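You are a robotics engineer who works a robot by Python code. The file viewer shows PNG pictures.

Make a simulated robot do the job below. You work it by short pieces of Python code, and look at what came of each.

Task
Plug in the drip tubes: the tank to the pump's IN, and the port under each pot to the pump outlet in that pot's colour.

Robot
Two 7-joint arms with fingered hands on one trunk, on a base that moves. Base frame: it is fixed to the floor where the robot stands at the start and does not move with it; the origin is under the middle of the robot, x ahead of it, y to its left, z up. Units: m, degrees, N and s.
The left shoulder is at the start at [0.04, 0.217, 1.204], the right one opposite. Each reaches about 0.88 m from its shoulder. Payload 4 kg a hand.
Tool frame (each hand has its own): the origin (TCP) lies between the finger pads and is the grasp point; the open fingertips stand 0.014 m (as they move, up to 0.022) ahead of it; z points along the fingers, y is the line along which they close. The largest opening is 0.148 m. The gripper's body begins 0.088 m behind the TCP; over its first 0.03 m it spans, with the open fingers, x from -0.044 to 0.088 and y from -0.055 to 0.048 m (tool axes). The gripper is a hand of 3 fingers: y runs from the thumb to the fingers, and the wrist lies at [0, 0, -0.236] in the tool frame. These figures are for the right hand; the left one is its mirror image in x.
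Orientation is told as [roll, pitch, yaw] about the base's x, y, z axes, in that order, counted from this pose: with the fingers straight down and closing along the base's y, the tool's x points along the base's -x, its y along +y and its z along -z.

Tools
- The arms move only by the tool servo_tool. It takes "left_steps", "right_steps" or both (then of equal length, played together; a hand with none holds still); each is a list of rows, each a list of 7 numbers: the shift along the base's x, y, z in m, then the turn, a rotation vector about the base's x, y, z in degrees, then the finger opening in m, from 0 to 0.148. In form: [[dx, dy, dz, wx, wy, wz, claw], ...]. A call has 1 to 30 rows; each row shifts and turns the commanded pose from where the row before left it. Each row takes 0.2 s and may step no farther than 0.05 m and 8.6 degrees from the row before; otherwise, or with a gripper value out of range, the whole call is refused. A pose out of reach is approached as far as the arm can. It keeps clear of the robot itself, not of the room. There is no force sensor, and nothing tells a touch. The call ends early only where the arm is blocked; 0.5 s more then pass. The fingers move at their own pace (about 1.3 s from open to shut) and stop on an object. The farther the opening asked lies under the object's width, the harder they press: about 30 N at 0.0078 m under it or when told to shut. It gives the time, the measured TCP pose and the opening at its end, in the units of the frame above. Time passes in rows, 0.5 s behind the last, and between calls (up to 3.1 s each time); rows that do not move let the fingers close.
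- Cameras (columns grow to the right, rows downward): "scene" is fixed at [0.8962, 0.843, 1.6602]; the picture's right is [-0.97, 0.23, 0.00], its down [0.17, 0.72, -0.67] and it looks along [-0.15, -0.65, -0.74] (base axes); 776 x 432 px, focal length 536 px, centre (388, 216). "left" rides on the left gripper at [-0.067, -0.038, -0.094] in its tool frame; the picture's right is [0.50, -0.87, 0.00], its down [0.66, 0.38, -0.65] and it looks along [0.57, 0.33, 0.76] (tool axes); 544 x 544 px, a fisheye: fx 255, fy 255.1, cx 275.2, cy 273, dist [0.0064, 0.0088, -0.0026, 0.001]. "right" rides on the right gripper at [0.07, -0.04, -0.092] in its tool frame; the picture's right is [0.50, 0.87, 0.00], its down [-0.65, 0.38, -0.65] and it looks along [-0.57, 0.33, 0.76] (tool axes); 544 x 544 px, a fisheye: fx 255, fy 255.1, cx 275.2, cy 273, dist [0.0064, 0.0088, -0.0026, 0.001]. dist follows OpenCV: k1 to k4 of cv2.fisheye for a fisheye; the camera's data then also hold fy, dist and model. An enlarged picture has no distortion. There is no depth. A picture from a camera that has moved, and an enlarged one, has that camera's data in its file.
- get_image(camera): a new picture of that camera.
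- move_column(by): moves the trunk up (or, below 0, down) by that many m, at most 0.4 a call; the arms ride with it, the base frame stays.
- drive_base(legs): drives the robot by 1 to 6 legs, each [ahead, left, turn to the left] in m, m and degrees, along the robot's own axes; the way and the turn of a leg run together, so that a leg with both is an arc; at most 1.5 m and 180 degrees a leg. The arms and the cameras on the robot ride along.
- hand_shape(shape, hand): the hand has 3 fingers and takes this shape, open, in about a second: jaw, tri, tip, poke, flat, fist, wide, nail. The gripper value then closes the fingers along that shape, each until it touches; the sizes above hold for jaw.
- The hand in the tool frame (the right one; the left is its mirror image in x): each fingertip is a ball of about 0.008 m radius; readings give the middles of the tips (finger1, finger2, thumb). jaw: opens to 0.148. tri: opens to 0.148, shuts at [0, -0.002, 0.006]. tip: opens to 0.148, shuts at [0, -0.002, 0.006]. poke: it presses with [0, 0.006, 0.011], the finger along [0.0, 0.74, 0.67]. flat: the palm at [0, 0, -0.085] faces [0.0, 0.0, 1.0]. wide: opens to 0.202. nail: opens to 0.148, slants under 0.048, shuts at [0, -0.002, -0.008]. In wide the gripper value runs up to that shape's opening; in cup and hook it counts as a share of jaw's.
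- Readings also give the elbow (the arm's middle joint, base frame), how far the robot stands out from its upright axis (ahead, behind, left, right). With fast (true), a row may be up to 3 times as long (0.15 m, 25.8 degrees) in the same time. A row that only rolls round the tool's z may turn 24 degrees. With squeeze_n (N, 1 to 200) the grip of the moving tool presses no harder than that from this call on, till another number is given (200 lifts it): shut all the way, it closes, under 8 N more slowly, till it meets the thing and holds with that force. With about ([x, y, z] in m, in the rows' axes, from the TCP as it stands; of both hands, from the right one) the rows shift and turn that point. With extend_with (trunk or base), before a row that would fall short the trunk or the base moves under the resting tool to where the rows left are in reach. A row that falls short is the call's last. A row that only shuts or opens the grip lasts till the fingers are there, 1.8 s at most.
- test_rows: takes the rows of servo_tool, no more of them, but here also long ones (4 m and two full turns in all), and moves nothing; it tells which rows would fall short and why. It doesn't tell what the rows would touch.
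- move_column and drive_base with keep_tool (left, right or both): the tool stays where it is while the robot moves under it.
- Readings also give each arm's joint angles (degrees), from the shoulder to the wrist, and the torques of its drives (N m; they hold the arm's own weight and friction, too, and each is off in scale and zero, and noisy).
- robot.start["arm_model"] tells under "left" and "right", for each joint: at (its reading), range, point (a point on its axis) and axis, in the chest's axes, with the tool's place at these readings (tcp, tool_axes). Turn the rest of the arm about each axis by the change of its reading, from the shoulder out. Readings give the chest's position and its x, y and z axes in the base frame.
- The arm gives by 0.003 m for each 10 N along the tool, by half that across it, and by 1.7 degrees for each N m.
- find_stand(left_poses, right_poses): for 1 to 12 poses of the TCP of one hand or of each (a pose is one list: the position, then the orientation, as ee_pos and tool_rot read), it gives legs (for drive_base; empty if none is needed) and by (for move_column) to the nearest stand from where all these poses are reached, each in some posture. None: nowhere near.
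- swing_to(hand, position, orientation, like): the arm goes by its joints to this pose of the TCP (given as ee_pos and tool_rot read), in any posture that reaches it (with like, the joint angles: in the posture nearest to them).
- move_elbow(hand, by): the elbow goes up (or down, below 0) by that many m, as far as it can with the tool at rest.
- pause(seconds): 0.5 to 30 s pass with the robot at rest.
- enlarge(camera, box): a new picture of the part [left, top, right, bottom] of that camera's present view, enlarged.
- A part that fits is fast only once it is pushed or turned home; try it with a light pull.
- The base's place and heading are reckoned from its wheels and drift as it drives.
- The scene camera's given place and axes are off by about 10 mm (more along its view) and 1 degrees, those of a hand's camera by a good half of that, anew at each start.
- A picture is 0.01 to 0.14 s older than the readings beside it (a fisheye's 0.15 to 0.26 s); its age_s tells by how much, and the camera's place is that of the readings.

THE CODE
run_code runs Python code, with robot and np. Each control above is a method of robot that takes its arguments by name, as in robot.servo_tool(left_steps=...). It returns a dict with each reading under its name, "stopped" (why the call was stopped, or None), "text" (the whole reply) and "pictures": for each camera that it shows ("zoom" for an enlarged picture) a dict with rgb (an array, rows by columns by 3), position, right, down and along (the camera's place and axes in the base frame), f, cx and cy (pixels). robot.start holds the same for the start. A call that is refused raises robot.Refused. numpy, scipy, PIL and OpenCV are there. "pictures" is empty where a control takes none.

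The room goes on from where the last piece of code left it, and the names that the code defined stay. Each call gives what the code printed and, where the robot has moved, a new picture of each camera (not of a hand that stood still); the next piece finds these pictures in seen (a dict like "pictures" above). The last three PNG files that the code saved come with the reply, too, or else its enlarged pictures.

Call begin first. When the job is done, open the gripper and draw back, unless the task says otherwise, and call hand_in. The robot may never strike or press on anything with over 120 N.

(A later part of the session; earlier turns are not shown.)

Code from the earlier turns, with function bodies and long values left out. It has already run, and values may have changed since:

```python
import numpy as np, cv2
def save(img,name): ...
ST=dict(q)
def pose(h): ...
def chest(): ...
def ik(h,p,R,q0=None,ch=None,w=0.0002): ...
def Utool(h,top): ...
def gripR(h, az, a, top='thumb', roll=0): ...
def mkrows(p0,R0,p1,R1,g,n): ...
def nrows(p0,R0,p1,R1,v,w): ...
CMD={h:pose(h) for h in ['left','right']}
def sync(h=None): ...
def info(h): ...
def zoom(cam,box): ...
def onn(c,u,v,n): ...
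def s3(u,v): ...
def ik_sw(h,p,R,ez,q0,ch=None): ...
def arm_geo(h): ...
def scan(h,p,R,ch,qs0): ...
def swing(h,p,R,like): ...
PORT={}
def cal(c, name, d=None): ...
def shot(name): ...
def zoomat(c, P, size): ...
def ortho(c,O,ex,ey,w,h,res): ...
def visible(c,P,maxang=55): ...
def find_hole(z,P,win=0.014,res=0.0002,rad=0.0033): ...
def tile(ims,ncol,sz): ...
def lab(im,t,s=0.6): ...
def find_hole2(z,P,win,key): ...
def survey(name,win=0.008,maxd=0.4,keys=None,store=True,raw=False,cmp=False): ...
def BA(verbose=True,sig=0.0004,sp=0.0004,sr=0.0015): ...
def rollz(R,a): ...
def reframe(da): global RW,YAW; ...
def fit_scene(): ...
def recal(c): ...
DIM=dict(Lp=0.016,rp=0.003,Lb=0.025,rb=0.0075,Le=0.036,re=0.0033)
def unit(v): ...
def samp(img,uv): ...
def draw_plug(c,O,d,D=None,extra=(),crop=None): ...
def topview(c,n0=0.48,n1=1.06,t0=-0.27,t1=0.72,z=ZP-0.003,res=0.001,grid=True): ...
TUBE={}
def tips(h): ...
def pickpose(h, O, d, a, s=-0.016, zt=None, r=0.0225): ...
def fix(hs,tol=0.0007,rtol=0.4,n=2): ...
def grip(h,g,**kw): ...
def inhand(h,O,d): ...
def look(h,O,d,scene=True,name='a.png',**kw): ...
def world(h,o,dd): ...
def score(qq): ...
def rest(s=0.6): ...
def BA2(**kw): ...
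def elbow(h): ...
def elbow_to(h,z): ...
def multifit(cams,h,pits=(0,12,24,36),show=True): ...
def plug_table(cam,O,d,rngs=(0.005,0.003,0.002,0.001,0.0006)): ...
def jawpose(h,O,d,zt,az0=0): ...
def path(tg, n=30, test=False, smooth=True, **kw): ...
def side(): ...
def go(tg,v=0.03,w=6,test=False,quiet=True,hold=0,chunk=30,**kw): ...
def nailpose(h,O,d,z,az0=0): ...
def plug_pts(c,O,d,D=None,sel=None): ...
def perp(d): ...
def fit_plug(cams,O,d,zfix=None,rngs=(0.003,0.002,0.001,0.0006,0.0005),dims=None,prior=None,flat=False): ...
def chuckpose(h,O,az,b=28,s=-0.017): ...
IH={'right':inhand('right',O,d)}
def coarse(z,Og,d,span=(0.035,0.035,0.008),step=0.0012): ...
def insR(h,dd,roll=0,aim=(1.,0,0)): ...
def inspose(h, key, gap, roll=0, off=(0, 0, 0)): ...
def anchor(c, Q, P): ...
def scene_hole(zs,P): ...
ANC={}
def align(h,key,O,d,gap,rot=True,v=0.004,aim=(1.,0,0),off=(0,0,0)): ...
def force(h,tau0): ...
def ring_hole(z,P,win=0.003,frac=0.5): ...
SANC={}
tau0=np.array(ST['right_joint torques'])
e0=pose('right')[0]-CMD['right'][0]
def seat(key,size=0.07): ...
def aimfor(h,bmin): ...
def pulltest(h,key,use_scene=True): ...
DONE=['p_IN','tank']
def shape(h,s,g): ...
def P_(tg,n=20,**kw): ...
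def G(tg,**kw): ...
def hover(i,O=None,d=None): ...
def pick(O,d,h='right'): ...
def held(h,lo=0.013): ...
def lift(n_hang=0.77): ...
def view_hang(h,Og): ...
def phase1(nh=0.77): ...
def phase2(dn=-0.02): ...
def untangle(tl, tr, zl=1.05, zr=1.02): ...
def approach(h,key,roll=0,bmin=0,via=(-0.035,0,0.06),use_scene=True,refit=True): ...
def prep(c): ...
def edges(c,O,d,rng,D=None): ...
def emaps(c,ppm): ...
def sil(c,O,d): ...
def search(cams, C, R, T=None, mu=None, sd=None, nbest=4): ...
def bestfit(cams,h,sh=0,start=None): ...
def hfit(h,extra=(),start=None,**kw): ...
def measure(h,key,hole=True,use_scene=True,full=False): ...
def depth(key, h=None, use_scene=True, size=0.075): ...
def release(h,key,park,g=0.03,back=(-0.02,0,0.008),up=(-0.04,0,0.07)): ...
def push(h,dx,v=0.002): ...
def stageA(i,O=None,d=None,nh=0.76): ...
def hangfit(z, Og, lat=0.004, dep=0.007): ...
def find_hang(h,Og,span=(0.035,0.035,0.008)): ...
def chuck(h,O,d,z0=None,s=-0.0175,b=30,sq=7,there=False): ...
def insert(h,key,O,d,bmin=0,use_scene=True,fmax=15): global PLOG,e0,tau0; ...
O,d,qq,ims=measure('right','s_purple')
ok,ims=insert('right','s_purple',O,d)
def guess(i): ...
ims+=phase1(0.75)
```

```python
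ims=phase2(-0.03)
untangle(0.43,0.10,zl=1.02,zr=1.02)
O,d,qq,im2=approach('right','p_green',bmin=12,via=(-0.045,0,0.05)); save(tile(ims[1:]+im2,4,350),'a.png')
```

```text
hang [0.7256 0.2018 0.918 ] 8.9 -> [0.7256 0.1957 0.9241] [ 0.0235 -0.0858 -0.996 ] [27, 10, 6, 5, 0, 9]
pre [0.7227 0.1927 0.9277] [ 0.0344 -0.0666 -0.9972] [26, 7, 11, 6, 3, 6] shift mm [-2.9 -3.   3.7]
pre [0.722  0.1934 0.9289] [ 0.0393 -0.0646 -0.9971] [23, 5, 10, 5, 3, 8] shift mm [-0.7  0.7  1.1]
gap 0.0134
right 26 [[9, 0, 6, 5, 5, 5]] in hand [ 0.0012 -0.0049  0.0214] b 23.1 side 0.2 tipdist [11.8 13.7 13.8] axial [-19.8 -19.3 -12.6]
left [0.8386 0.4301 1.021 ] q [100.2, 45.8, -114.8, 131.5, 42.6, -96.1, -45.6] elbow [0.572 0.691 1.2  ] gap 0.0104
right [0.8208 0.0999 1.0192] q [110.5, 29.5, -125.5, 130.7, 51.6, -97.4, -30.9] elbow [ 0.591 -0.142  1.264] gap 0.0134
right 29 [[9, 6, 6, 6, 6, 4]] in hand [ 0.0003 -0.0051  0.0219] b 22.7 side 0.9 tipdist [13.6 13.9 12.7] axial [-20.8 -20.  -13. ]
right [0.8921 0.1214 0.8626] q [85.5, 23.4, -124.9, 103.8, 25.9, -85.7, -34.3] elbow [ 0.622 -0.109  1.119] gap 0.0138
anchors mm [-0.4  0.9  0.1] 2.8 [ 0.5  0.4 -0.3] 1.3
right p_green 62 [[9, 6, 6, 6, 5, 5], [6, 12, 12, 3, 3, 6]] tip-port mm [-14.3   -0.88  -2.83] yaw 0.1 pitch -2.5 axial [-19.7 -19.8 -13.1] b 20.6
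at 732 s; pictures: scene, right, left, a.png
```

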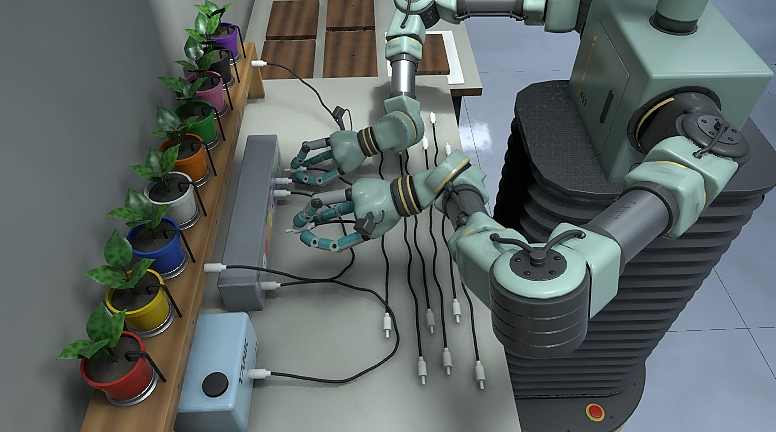

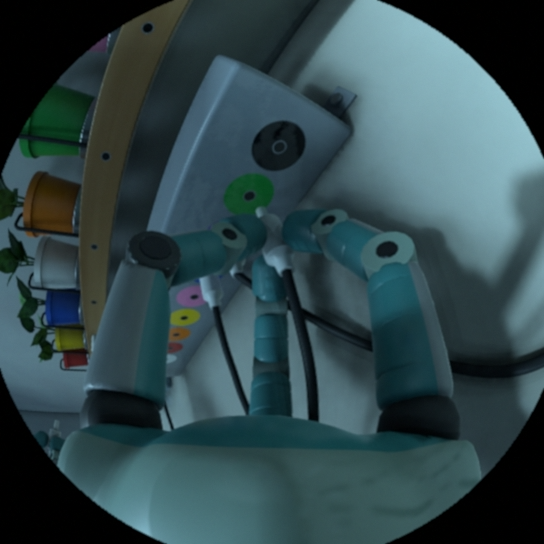

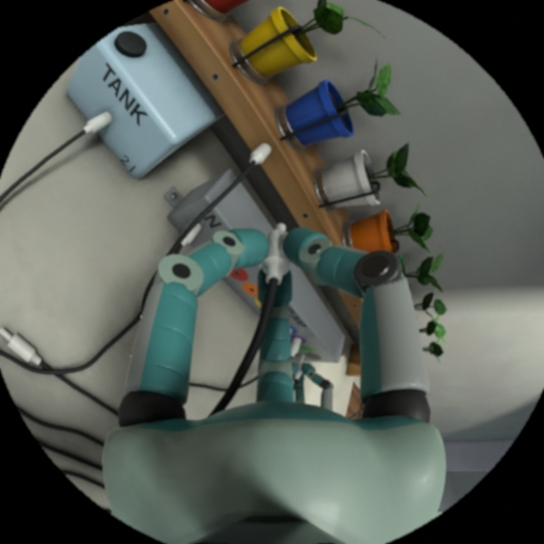

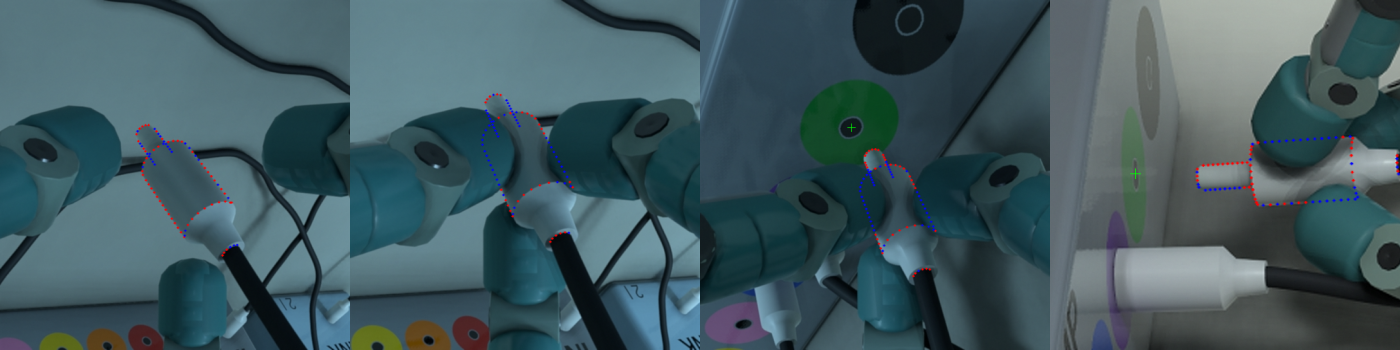

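```python
ok,ims=insert('right','p_green',O,d,bmin=12); print(ok)
if ok:
    release('right','p_green',[0.78,-0.18,1.08],g=0.028,back=(-0.03,-0.002,0.003),up=(-0.05,-0.01,0.08)); ims=ims[2:]+[depth('p_green')[1]]; depth('p_purple')
    P_({'left':[([0.86,0.18,1.03],gripR('left',0,72))]},n=14)
    O,d,qq,im2=approach('left','s_green',via=(-0.04,0,0.03)); ims+=im2
save(tile(ims,4,350),'a.png')
```

```text
anchors mm [ 0.4 -0.5  0.2] 2.9 [ 0.5  0.4 -0.3] 0.8
right p_green 61 [[8, 5, 7, 5, 6, 5], [6, 11, 13, 3, 6, 7]] tip-port mm [-6.45 -0.16 -0.34] yaw 0.0 pitch -0.1 axial [-19.4 -19.7 -13. ] b 20.6
['+4:0.2/1.7N', '+4:-0.6/3.9N', '+5:-1.7/6.4N', '+3:-3.7/11.2N', '+3:-4.5/15.4N', '+3:-5.2/19.0N']
p_green stand-off mm 4.6 score 16.5
False
at 740 s; pictures: scene, right, a.png
```

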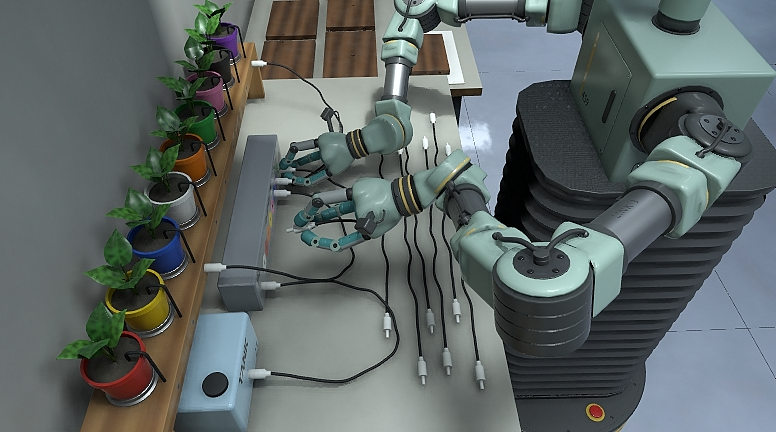

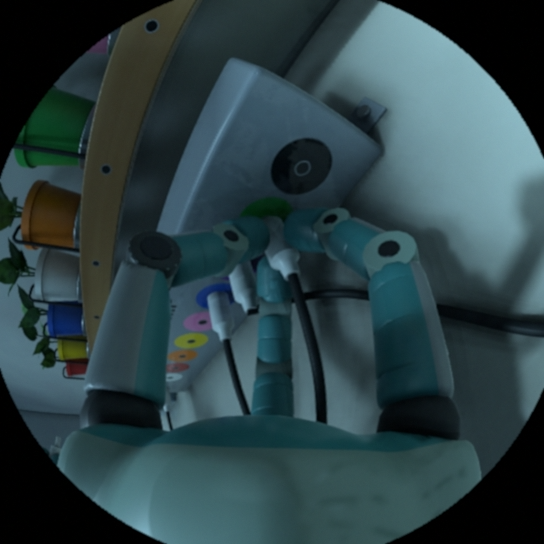

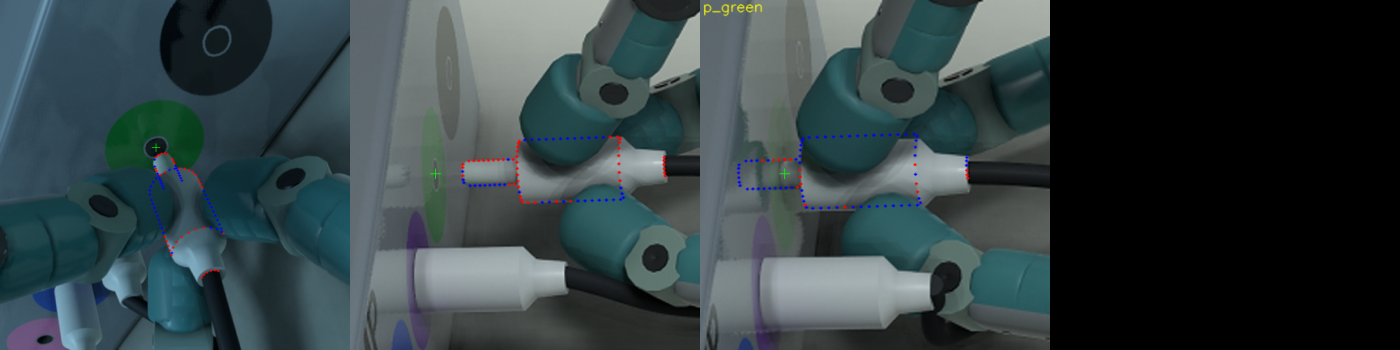

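```python
def rearpush(h,key,x,axial=-0.031,sq=14,use_scene=True):
    global tau0,e0,PLOG
    PLOG=[]; P=PORT[key]
    G({h:(None,None,0.021)},hold=1)
    p,R=pose(h); C=p+ANC.get(h,0)+R@np.array([0,0,0.0055]); tgt=P+np.array([-x+axial,0,0.0])
    sync(h); G({h:(p+(tgt-C),None,None)},v=0.004)
    tau0=np.array(ST[h+'_joint torques']); e0=pose(h)[0]-CMD[h][0]
    go({h:(None,None,0.0)},hold=1,squeeze_n=sq); rest(0.5); print('gap',ST[h+'_finger_gap'],ST[h+'_fingertips'])
    x1,im0=depth(key,None if use_scene else h,use_scene); tot=0
    for i in range(7):
        e,F=push(h,0.003 if i<2 else 0.002); tot+=0.003 if i<2 else 0.002
        if (F[0]>15 and tot>x1+0.004) or F[0]>21 or e[0]<-0.009: break
    print(PLOG); rest(0.5); x2,im=depth(key,None if use_scene else h,use_scene)
    push(h,min(e[0],-0.002),v=0.004)
    return x2,[im0,im]
PLOG=[]; push('right',-0.006,v=0.003)
x,ims=rearpush('right','p_green',0.0046); save(tile(ims,2,450),'a.png')
```

```text
gap 0.0085 [[0.0121, 0.006, 0.0048], [-0.0052, 0.0026, 0.0047], [0.0004, -0.0121, 0.0049]]
p_green stand-off mm 4.3 score 18.8
['+3:-3.0/9.2N', '+3:-5.4/15.2N', '+2:-7.0/17.3N', '+2:-6.9/17.1N']
p_green stand-off mm 0.0 score 17.8
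at 753 s; pictures: scene, right, a.png
```

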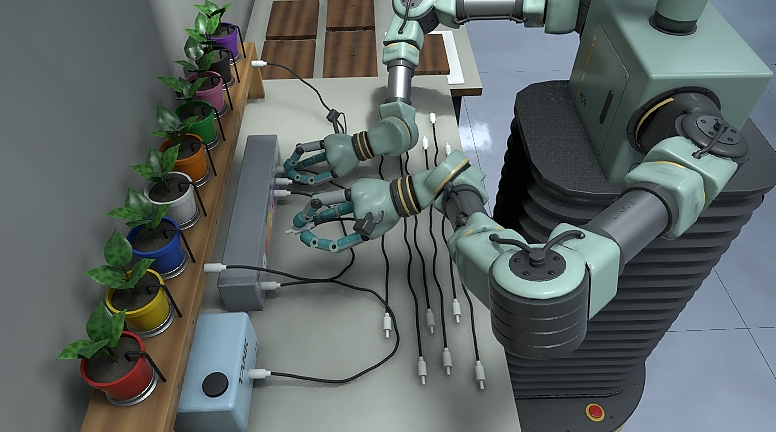

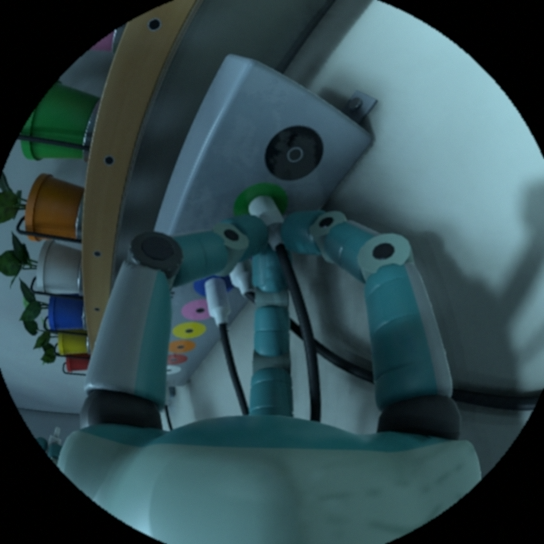

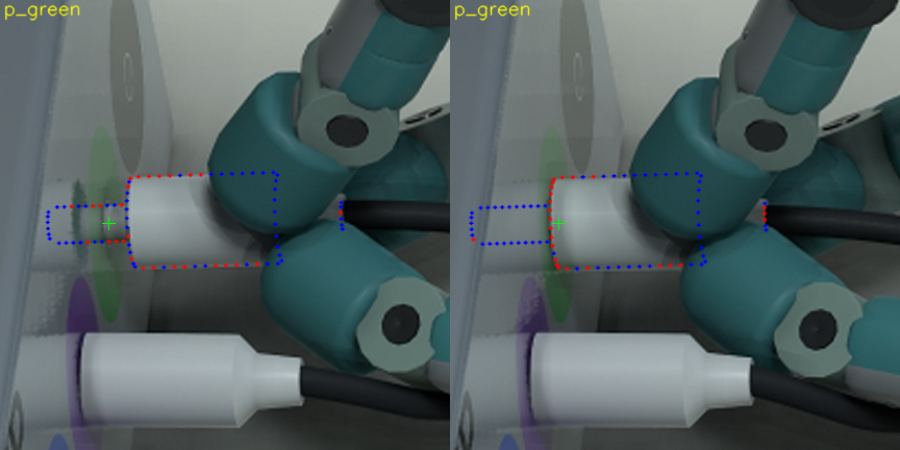

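```python
PLOG=[]
for i in range(3):
    e,F=push('right',-0.0015)
    if F[0]<-1.5 or e[0]>0.002: break
rest(0.5); x,im=depth('p_green'); push('right',0.007,v=0.003); push('right',-0.004,v=0.003); print(PLOG)
release('right','p_green',[0.78,-0.18,1.08],g=0.028,back=(-0.025,-0.002,0.003),up=(-0.045,-0.01,0.08))
ims=[depth(k)[1] for k in ['p_green','p_purple','p_blue']]; save(tile(ims,3,400),'a.png')
```

```text
p_green stand-off mm 0.1 score 17.4
['-2:1.8/-2.0N', '+7:-4.6/12.6N', '-4:-0.8/3.1N']
p_green stand-off mm 0.0 score 26.7
p_purple stand-off mm 0.2 score 25.2
p_blue stand-off mm -0.4 score 25.9
at 767 s; pictures: scene, right, a.png
```

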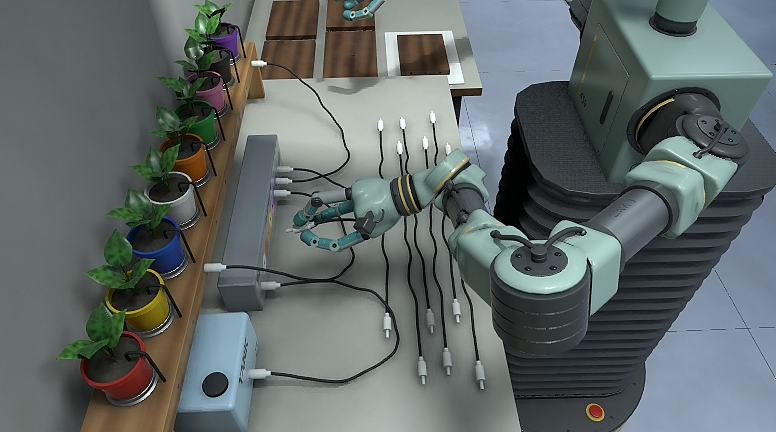

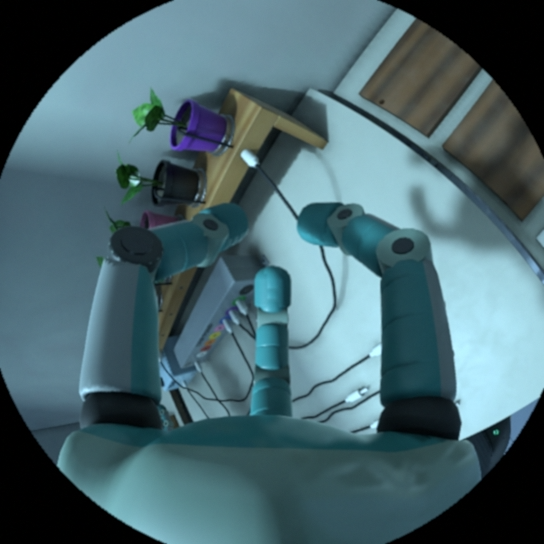

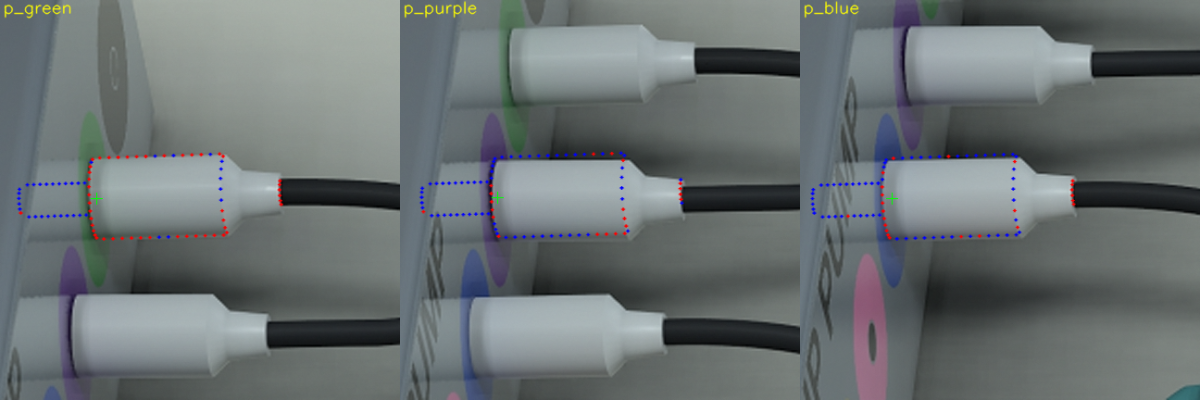

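```python
P_({'left':[([0.86,0.18,1.03],gripR('left',0,72))]},n=14)
O,d,qq,im2=approach('left','s_green',via=(-0.04,0,0.03))
if sum(qq[1].values())>=25:
    ok,ims=insert('left','s_green',O,d); print(ok)
    if ok:
        release('left','s_green',[0.76,0.52,1.12]); ims=ims+[depth('s_green')[1]]
    save(tile(ims,4,350),'a.png')
else: save(tile(im2,2,400),'a.png')
```

```text
left 28 [[4, 2, 11, 5, 5, 6]] in hand [-0.0008 -0.0026  0.0219] b 4.9 side 0.6 tipdist [12.1 12.1 12.8] axial [-16.8 -16.6 -15.1]
left [0.9604 0.1539 0.9562] q [84.8, -5.9, -120.8, 71.9, 32.0, -94.7, -31.8] elbow [0.649 0.382 1.117] gap 0.0105
anchors mm [-0.6 -1.  -0.4] 3.0 [ 0.4  0.3 -0.2] 2.2
left s_green 55 [[4, 2, 9, 1, 5, 0], [7, 18, 10, 6, 4, 4]] tip-port mm [-12.47   0.4    2.81] yaw 0.7 pitch 1.1 axial [-20.2 -20.4 -18.4] b 5.8
anchors mm [0.3 0.  0.9] 2.9 [ 0.4  0.3 -0.2] 1.7
left s_green 54 [[0, 0, 9, 4, 0, 5], [7, 13, 13, 5, 4, 5]] tip-port mm [-5.76  1.01  0.05] yaw 0.7 pitch -1.1 axial [-18.6 -17.7 -17.1] b 4.7
['+4:0.2/0.6N', '+4:-0.6/4.5N', '+5:-1.6/6.6N', '+3:-2.4/10.6N', '+3:-3.2/16.8N', '+3:-6.1/19.4N']
s_green stand-off mm 0.6 score 18.1
s_green stand-off mm 0.2 score 20.3
['-7:2.6/-2.5N', '+6:-1.8/9.0N', '-3:1.0/2.5N']
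True
s_green stand-off mm 0.0 score 28.9
at 792 s; pictures: scene, left, a.png
```

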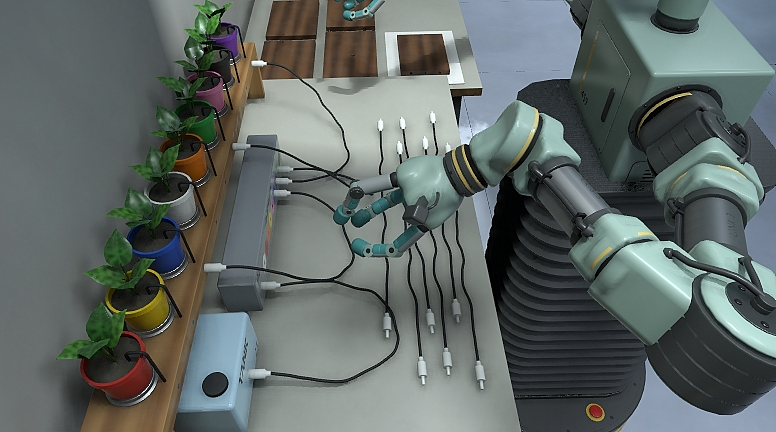

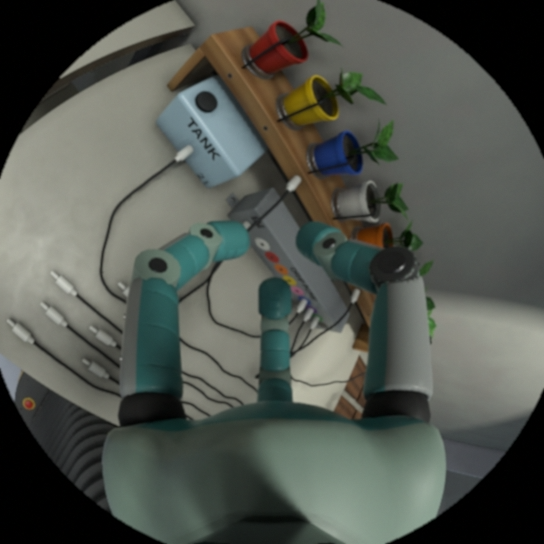

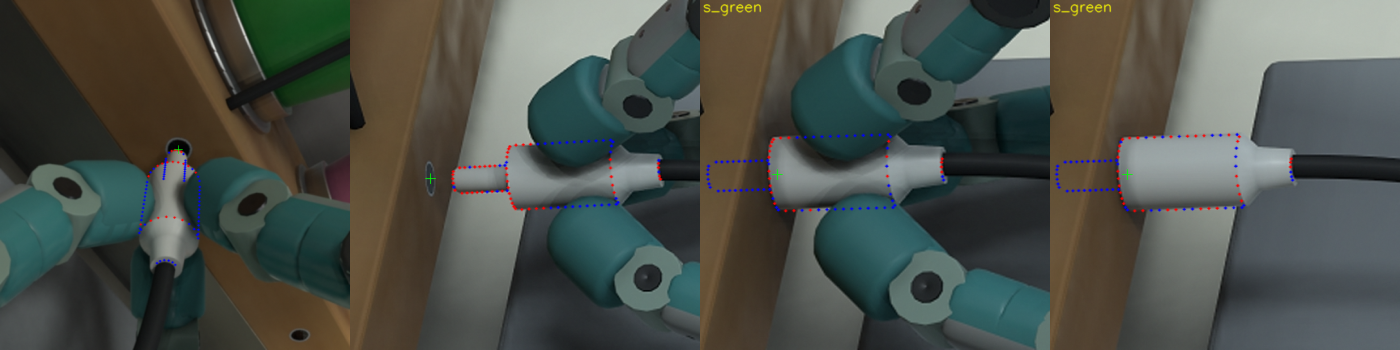

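```python
def insert(h,key,O,d,bmin=0,use_scene=True,fmax=17,rear=False):
    global tau0,e0,PLOG
    PLOG=[]
    for gap in (0.008,0.006,0.005):
        align(h,key,O,d,gap if np.degrees(np.arccos(d[0]))>7 else 0.006,aim=aimfor(h,bmin)); rest(0.5)
        O,d,qq,ims=measure(h,key,use_scene=use_scene); e=O+DIM['Lp']*d-PORT[key]
        if np.hypot(e[1],e[2])<0.0018: break
    else: return False,ims
    align(h,key,O,d,0.002,rot=False)
    tau0=np.array(ST[h+'_joint torques']); e0=pose(h)[0]-CMD[h][0]
    for i in range(2): e,F=push(h,0.004)
    if F[0]>5.5 or e[0]<-0.0028:
        rest(0.5); O,d,qq,im2=measure(h,key,hole=False,use_scene=use_scene); tip=O+DIM['Lp']*d-PORT[key]
        if tip[0]<0.0025: print('blocked at entry',PLOG); push(h,-0.009); return False,ims+im2
    go({h:(None,None,0.0)},squeeze_n=14); hs=None if use_scene else h
    for i in range(2 if rear else 7):
        e,F=push(h,(0.003 if rear else 0.005) if i==0 else 0.003 if i<4 else 0.002)
        if (F[0]>fmax and i>=3) or F[0]>fmax+5 or e[0]<-0.009: break
    print(PLOG); PLOG=[]; rest(0.5); x,im=depth(key,hs,use_scene)
    if x>0.0007:
        if x>0.0075: return False,ims+[im]
        push(h,min(e[0],-0.001),v=0.004); x,im2=rearpush(h,key,x,use_scene=use_scene); PLOG=[]
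        if x>0.0007: return False,ims+im2
        e,F=push(h,-0.001)
    else: e,F=push(h,min(e[0],-0.003)-0.001,v=0.004)
    for i in range(3):
        if F[0]<-1.5 or e[0]>0.002: break
        e,F=push(h,-0.0015)
    rest(0.5); x,im=depth(key,hs,use_scene)
    push(h,0.008,v=0.003); push(h,-0.004,v=0.003); print(PLOG)
    return x<0.0007,ims+[im]
def relax():
    for h,z in (('right',1.10),('left',1.14)):
        if abs(elbow(h)[2]-z)>0.04: elbow_to(h,z)
        info(h)
relax()
ims=stageA(5,guess(5),nh=0.74); ims+=phase1(0.74); save(tile(ims,5,280),'a.png')
```

```text
right [ 0.7819 -0.1774  1.0805] q [48.4, 73.9, -28.7, 123.4, 80.0, -84.0, -114.1] elbow [ 0.378 -0.324  1.107] gap 0.0275
left [0.7603 0.5204 1.1212] q [77.3, 62.0, -49.8, 138.9, 93.4, -117.1, -75.8] elbow [0.491 0.763 1.141] gap 0.0302
right [ 0.7057 -0.0576  0.9206] q [71.8, 52.3, -65.6, 109.7, 128.5, -129.0, -80.8] elbow [ 0.512 -0.255  1.099] gap 0.0466
[ 0.7131 -0.0731  0.826 ] [-0.0241 -0.9997  0.0001] [{'body': 13, 'pin': 15, 'shoulder': 8, 'tip': 1, 'end': 0, 'rear': 1}]
err [2.1 0.9 0.3] [0.8289 0.8281 0.8283]
gap 0.018 0.018 [[0.0129, 0.0074, -0.0081], [-0.0132, 0.0083, -0.0087], [0.0001, -0.0183, -0.0085]]
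right [ 0.7431 -0.1004  1.4406] q [96.3, 50.8, -17.1, 104.1, 113.1, -116.5, -119.8] elbow [ 0.51  -0.262  1.224] gap 0.0174
hang [0.708  0.3486 0.916 ] 9.0 -> [0.7118 0.341  0.9163] [ 0.0292 -0.0309 -0.9991] [17, 6, 8, 6, 2, 10]
pre [0.7136 0.3476 0.9144] [ 0.0267 -0.0038 -0.9996] [25, 4, 10, 5, 0, 7] shift mm [ 1.7  6.6 -1.9]
pre [0.7142 0.347  0.9137] [ 0.0136  0.0073 -0.9999] [26, 5, 13, 0, 0, 8] shift mm [ 0.6 -0.6 -0.7]
gap 0.0122
left 33 [[5, 1, 9, 6, 4, 7]] in hand [-0.0025 -0.0031  0.0188] b 19.4 side 0.9 tipdist [11.8 14.  12. ] axial [-17.4 -14.9 -10.1]
at 842 s; pictures: scene, right, left, a.png
```

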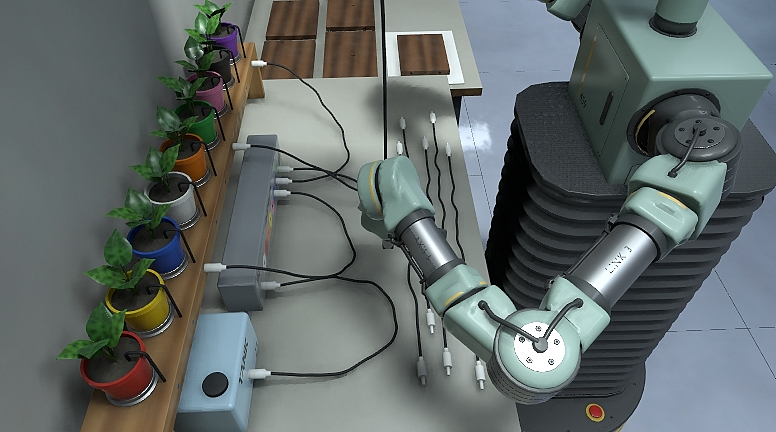

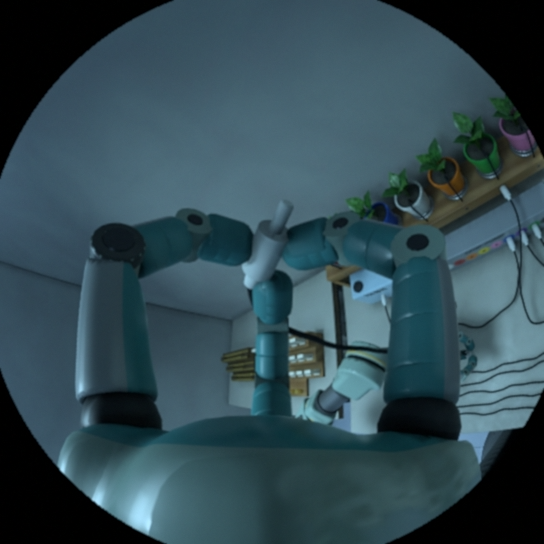

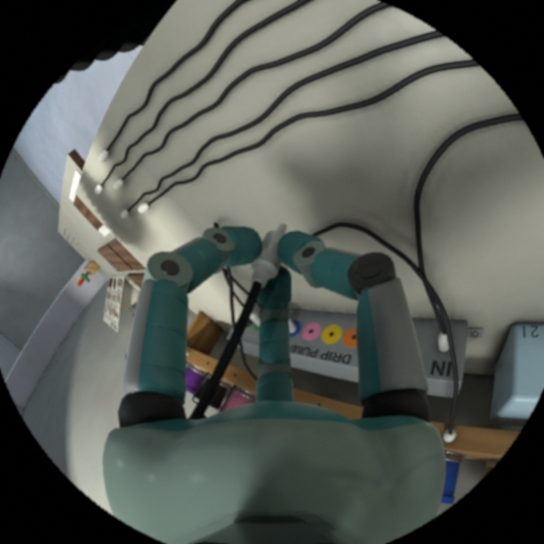

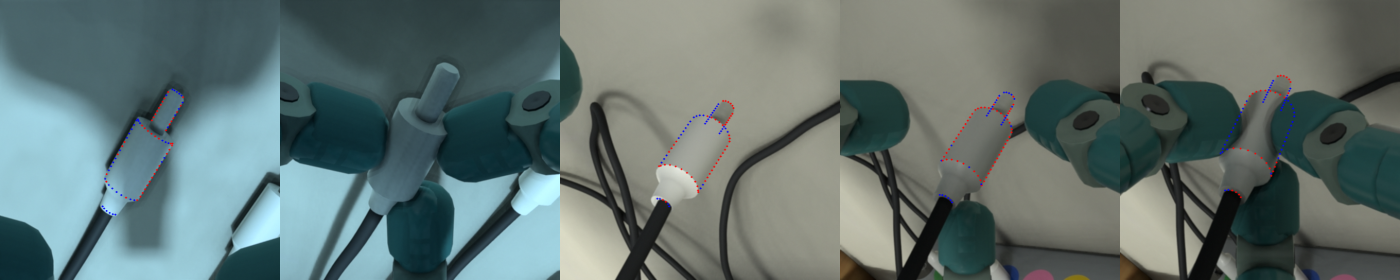

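```python
def phase2(dn=-0.03,dt=0.0):
    gr=lambda az,a:gripR('right',az,a); gl=lambda az,a:gripR('left',az,a)
    P_({'right':[([0.79+dn,0.20,1.34],gr(15,65)),([0.80+dn,0.066+dt/2,1.20],gr(0,40))],'left':[([0.77+dn,0.40,1.02],gl(80,-5)),([0.81+dn,0.406+dt/2,1.17],gl(30,45))]},n=24)
    held('right'); held('left',0.006)
    P_({'right':[([0.78+dn,0.036+dt,1.07],gr(0,15)),([0.76+dn,0.076+dt,0.94],gr(0,0))],'left':[([0.82+dn,0.316+dt,1.28],gl(0,70)),([0.83+dn,0.176+dt,1.375],gl(-20,85))]},n=24)
    held('left',0.006)
    G({'right':(None,None,0.06)},hold=1)
    G({'right':([0.75+dn,0.0+dt,0.97],gr(-20,0),None),'left':([0.83+dn,0.176+dt,1.45],None,None)},v=0.015)
    shape('right','jaw',0.08)
    G({'right':([0.72+dn,0.08+dt,0.975],gr(-90,-28),0.08)})
    Og=np.array([0.75+dn,0.20+dt,0.922]); O,d,z=view_hang('right',Og)
    return [draw_plug(z,O,d)]+chuck('right',O,d,z)
def untangle(tl,tr,zl=1.05,zr=1.02,nl=0.84,nr=0.82):
    gr=lambda az,a:gripR('right',az,a); gl=lambda az,a:gripR('left',az,a)
    t2=min(tr,0.10); pr=CMD['right'][0]; pl=CMD['left'][0]
    P_({'right':[(pr+[0.015,-0.06,0.05],gr(-75,-10)),([0.77,t2,1.04],gr(-25,35)),([0.81,t2,zr],gr(0,60))],
        'left':[([0.81,pl[1]+0.02,1.34],gl(-15,82)),([0.82,t2+0.27,1.22],gl(-5,75))]},n=24)
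    held('left',0.006); held('right',0.006)
    P_({'right':[([nr,tr,zr],gr(0,65))],'left':[([nl,tl,zl],gl(0,68))]},n=18)
    held('left',0.006); held('right',0.006); info('left'); info('right')
ims=phase2(-0.04,-0.09)
untangle(0.09,-0.17,zl=1.03,zr=1.04,nl=0.83)
O,d,qq,im2=approach('left','p_black',bmin=12,via=(-0.045,-0.015,0.05)); save(tile(ims[1:]+im2,4,350),'a.png')
```

```text
hang [0.7134 0.0942 0.922 ] 9.0 -> [0.7194 0.1001 0.9158] [ 0.0199 -0.0361 -0.9991] [24, 9, 8, 4, 1, 10]
pre [0.7202 0.0996 0.9179] [ 0.0458 -0.0574 -0.9973] [20, 9, 11, 4, 5, 7] shift mm [ 0.8 -0.6  2.1]
gap 0.0113
right 26 [[7, 5, 7, 5, 5, 6]] in hand [-0.0011 -0.0079  0.0273] b 22.8 side -3.1 tipdist [14.5 11.8 12.3] axial [-26.3 -24.6 -18.3]
left [0.8309 0.0903 1.0288] q [81.6, -7.4, -88.9, 95.3, 60.6, -130.1, -40.5] elbow [0.642 0.372 1.11 ] gap 0.0112
right [ 0.8213 -0.1709  1.0399] q [64.3, 77.4, -63.9, 121.6, 49.0, -57.7, -104.0] elbow [ 0.374 -0.327  1.129] gap 0.0113
left 32 [[8, 7, 10, 6, 4, 6]] in hand [-0.0039 -0.0024  0.0185] b 16.4 side -2.8 tipdist [11.7 13.9 12.8] axial [-15.9 -14.8 -10.6]
left [0.8967 0.084  0.8638] q [72.9, -11.4, -112.3, 68.7, 30.9, -93.2, -40.3] elbow [0.627 0.348 1.047] gap 0.0093
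anchors mm [-0.5 -0.2 -0.6] 2.7 [0. 0. 0.] 0.9
left p_black 54 [[5, 5, 11, 4, 5, 6], [1, 16, 10, 3, 1, 2]] tip-port mm [-10.77  -0.52  -2.2 ] yaw -0.3 pitch -1.1 axial [-16.3 -16.7 -12.3] b 15.7
at 890 s; pictures: scene, right, left, a.png
```

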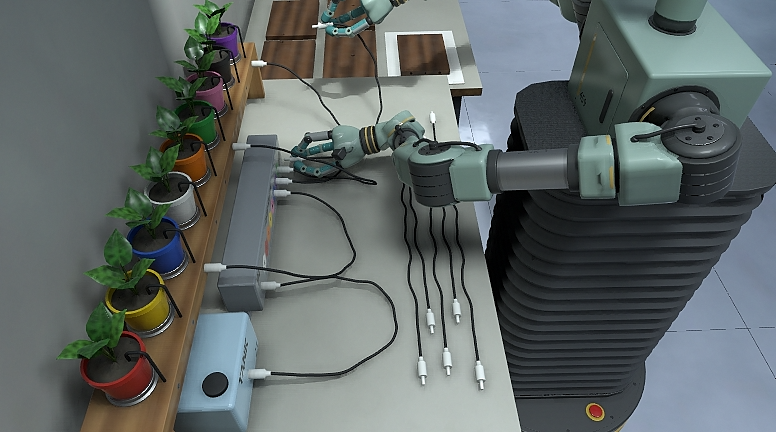

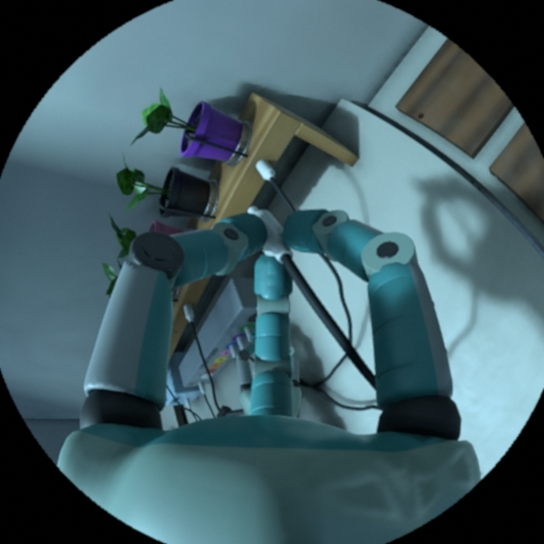

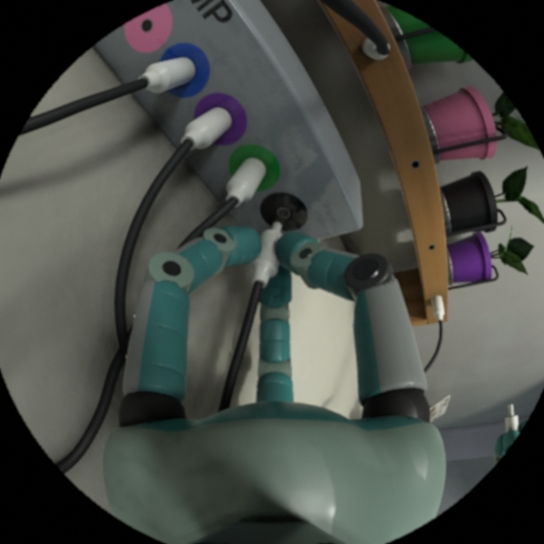

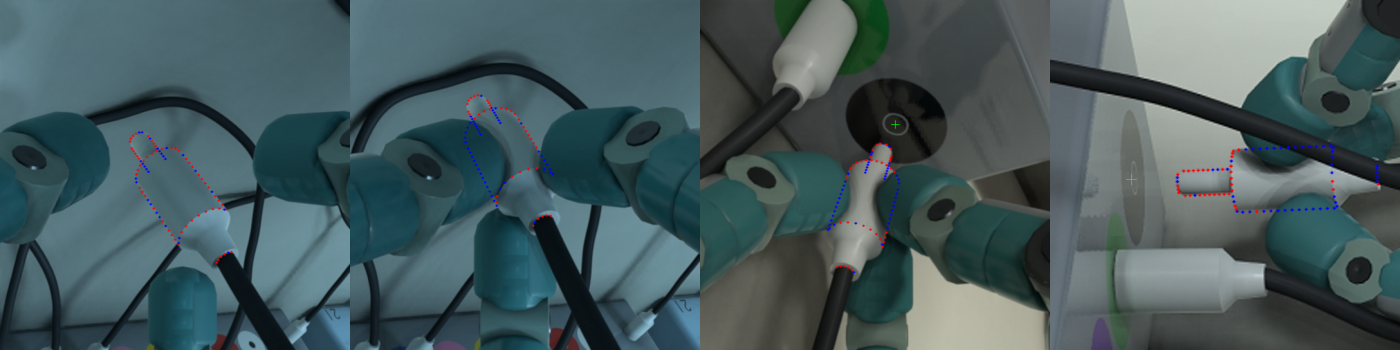

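```python
def bestfit(cams,h,sh=0,start=None):
    p,R=pose(h); T=tips(h)+sh; st,S=search(cams,T.mean(0),R,nbest=2)
    if start is not None:
        o=R.T@(start[0]-T.mean(0)); dd=R.T@start[1]; s=o[2]/dd[2]; xy=o-s*dd
        mu=np.array([xy[0]*0.7,xy[1]*0.7,s+0.0005,np.degrees(np.arctan2(-dd[1],dd[2]))-1,np.degrees(np.arcsin(dd[0]))])
        if s>0.021 or abs(mu[4])>5 or mu[3]>26 or mu[3]<6: st2,S2=search(cams,T.mean(0),R,mu=mu,nbest=2); st+=st2; S=max(S,S2)
    pr=lambda O,d:(np.linalg.norm(np.cross(T-O,d),axis=1)-0.0128)/(0.0015 if len(cams)==1 else 0.004)
    res=[fit_plug(cams,O,d,rngs=(0.001,0.0006,0.0005),prior=pr) for O,d in st+([start] if start else [])]
    O,d,D,qq=max(res,key=lambda r:score(r[3])); return O,d,qq,S,T
print(ST['right_fingertips'])
O,d,z=hfit('right',start=world('right',*IH['right'])); IH['right']=inhand('right',O,d); save(draw_plug(z,O,d),'a.png')
```

```text
[[0.0137, 0.0078, 0.0055], [-0.0109, 0.0064, 0.0056], [0.0, -0.0122, 0.0057]]
right 27 [[13, 2, 8, 5, 3, 1]] in hand [-0.0016 -0.0081  0.0265] b 22.6 side -8.3 tipdist [13.2 13.8 11.8] axial [-27.4 -23.2 -17.6]
at 890 s; pictures: a.png
```

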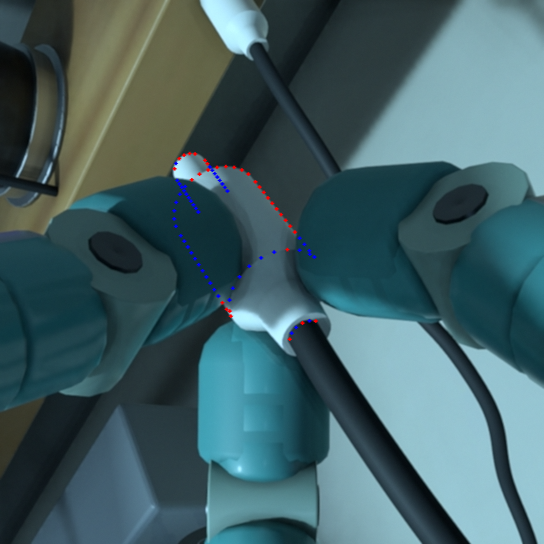

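```python
O,d,qq,im2=approach('right','s_black',via=(-0.04,-0.01,0.03),refit=False)
if sum(qq[1].values())>=25:
    ok,ims=insert('right','s_black',O,d); print(ok)
    if ok:
        release('right','s_black',[0.78,-0.22,1.12]); ims=ims+[depth('s_black')[1]]
    save(tile(ims,4,350),'a.png')
else: save(tile(im2,2,400),'a.png')
```

```text
right [ 0.9581 -0.0441  0.9571] q [61.9, 41.3, -68.1, 98.7, 28.3, -77.1, -88.7] elbow [ 0.543 -0.204  1.032] gap 0.0097
anchors mm [-0.2  0.  -0.4] 3.7 [ 1.   0.5 -0.4] 2.6
right s_black 59 [[13, 1, 4, 2, 2, 4], [8, 17, 14, 1, 4, 2]] tip-port mm [-10.85   3.58  -1.44] yaw 5.9 pitch -0.1 axial [-30.8 -24.1 -19.8] b 26.5
anchors mm [0.1 0.3 0.3] 3.3 [ 1.   0.6 -0.5] 2.3
right s_black 58 [[14, 1, 6, 3, 6, 4], [7, 14, 13, 5, 5, 2]] tip-port mm [-6.26  0.06 -0.43] yaw -0.1 pitch -0.7 axial [-31.5 -24.8 -20.7] b 26.1
['+4:1.0/-1.9N', '+4:-0.3/3.4N', '+5:-1.9/4.2N', '+3:-2.4/9.3N', '+3:-1.8/5.1N', '+3:-4.4/14.8N', '+2:-6.1/17.3N']
s_black stand-off mm -0.5 score 19.7
s_black stand-off mm -0.3 score 20.1
['-7:-0.1/1.9N', '-2:1.1/-2.3N', '+8:-6.4/11.9N', '-4:-2.7/6.5N']
True
s_black stand-off mm -0.2 score 28.3
at 912 s; pictures: scene, right, a.png
```

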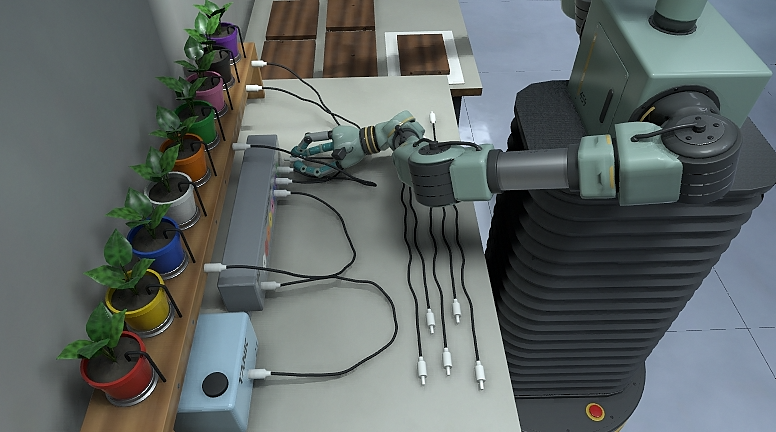

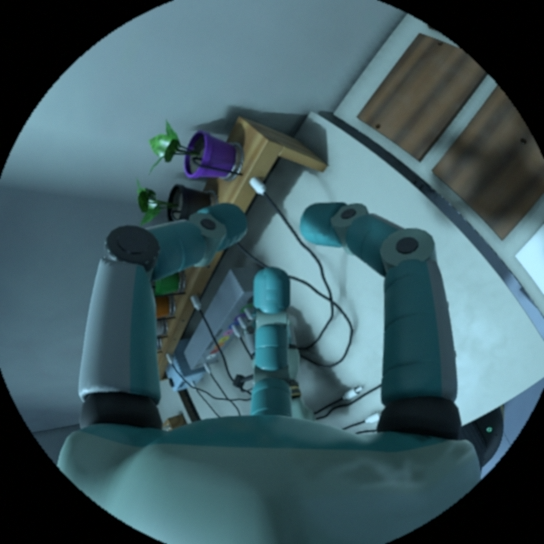

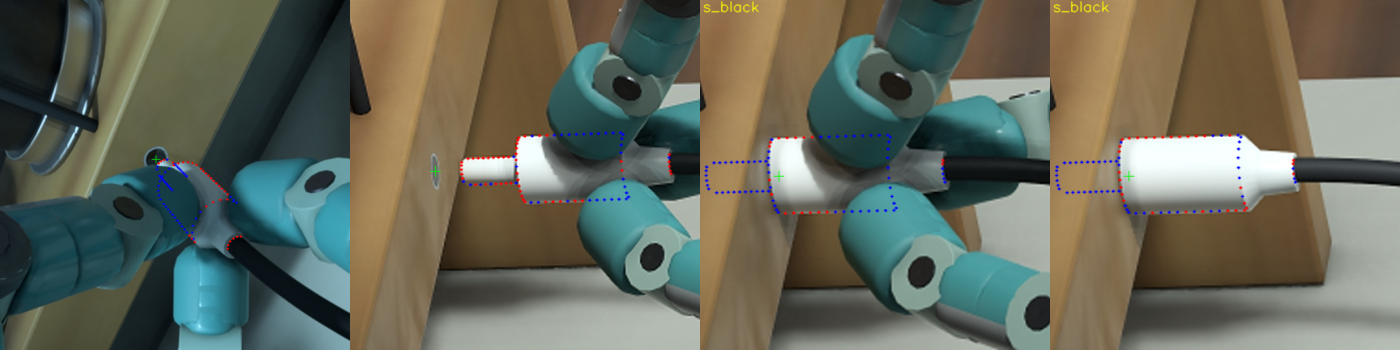

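```python
SANC['p_black']=SANC['p_green'].copy()
rest(0.5); O,d,qq,im2=measure('left','p_black')
ok,ims=insert('left','p_black',O,d,bmin=12,rear=True); print(ok)
zs=zoomat(shot('scene'),np.array([0.83,0.13,0.9]),0.25); save(zs['rgb'],'b.png')
save(tile(ims,4,350),'a.png')
```

```text
anchors mm [-0.4 -0.2 -0.6] 2.8 [ 0.5  0.4 -0.3] 0.9
left p_black 55 [[5, 3, 10, 4, 1, 7], [6, 18, 11, 2, 1, 4]] tip-port mm [-10.17  -1.18  -3.53] yaw -1.0 pitch -2.2 axial [-17.4 -17.5 -13.5] b 14.5
anchors mm [1.1 0.7 1.3] 2.8 [ 0.5  0.4 -0.3] 0.7
left p_black 56 [[6, 2, 10, 4, 0, 7], [8, 13, 12, 1, 2, 4]] tip-port mm [-6.3  -0.04  0.1 ] yaw 0.5 pitch 0.0 axial [-16.2 -16.5 -12.4] b 14.6
left p_black 45 [[6, 2, 1, 4, 5, 0], [9, 16, 10, 0, 6, 6]] tip-port mm [ 4.03 -0.86 -1.01] yaw -0.9 pitch -1.2 axial [-16.4 -16.1 -13.7] b 13.3
['+4:-1.3/2.2N', '+4:-3.0/6.7N', '+3:-3.1/7.5N', '+3:-3.6/10.9N']
p_black stand-off mm 6.2 score 17.9
gap 0.0069 [[-0.0077, 0.004, 0.0061], [0.0082, 0.0028, 0.0059], [-0.0001, -0.0102, 0.0041]]
p_black stand-off mm 5.9 score 15.3
['+3:-4.8/9.2N', '+3:-5.1/16.5N', '+2:-5.2/12.0N', '+2:-5.3/16.9N']
p_black stand-off mm 0.1 score 15.1
p_black stand-off mm -1.8 score 15.4
['-1:0.5/-1.2N', '-2:1.8/-4.1N', '+8:-5.6/15.6N', '-4:-1.6/8.1N']
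True
at 932 s; pictures: scene, left, b.png, a.png
```

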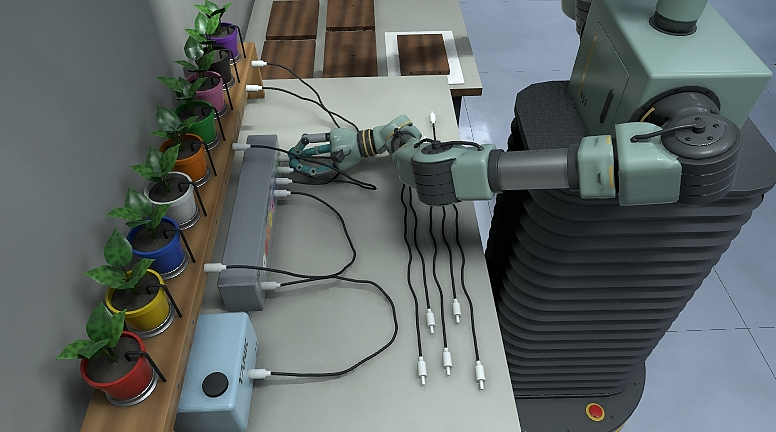

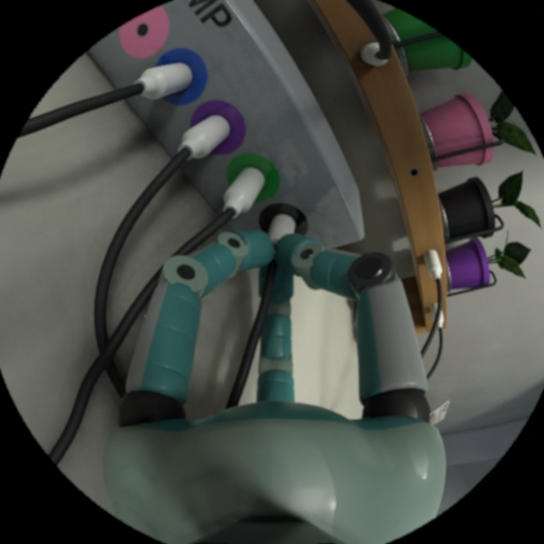

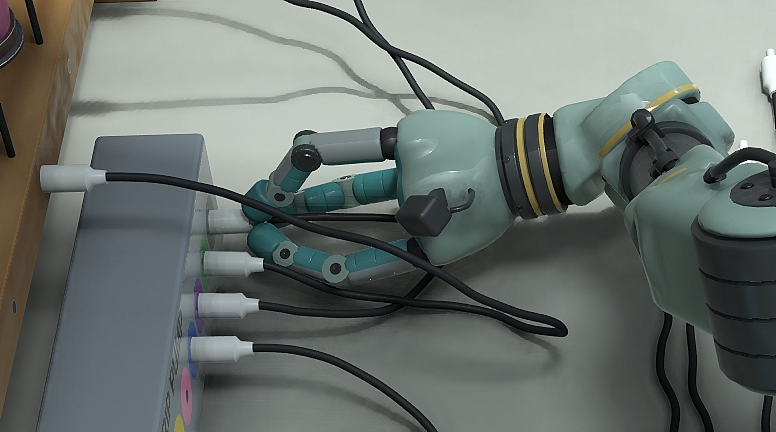

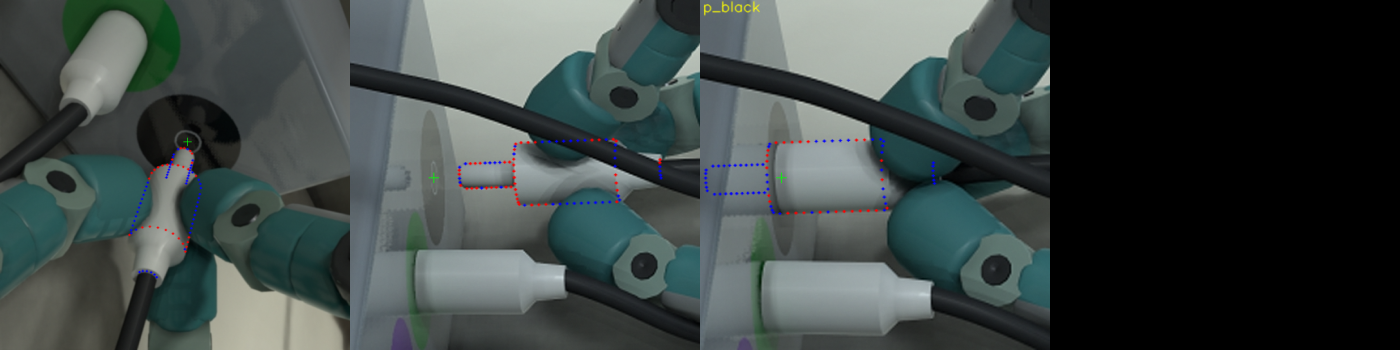

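```python
G({'left':(None,None,0.028)},hold=1); p,R=CMD['left']
P_({'left':[(p+[-0.02,-0.002,0.003],R),(p+[-0.035,-0.015,0.04],R),(p+[-0.05,-0.035,0.10],R),(p+[-0.07,-0.02,0.20],gripR('left',0,62))]},n=20)
P_({'left':[([0.76,0.55,1.12],gripR('left',0,55))]},n=18); DONE.append('p_black')
ims=[depth(k)[1] for k in ['p_black','p_green','p_purple','s_green']]; save(tile(ims,4,350),'a.png'); relax()
```

```text
p_black stand-off mm 0.0 score 18.1
p_green stand-off mm 0.0 score 24.4
p_purple stand-off mm 0.2 score 25.2
s_green stand-off mm 0.2 score 29.6
right [ 0.7809 -0.2213  1.1201] q [48.0, 73.6, -17.5, 115.7, 91.2, -89.9, -123.8] elbow [ 0.375 -0.327  1.105] gap 0.0314
left [0.7601 0.5498 1.1198] q [75.8, 67.6, -48.3, 136.7, 91.4, -108.7, -84.3] elbow [0.458 0.779 1.137] gap 0.0271
at 945 s; pictures: scene, left, a.png
```

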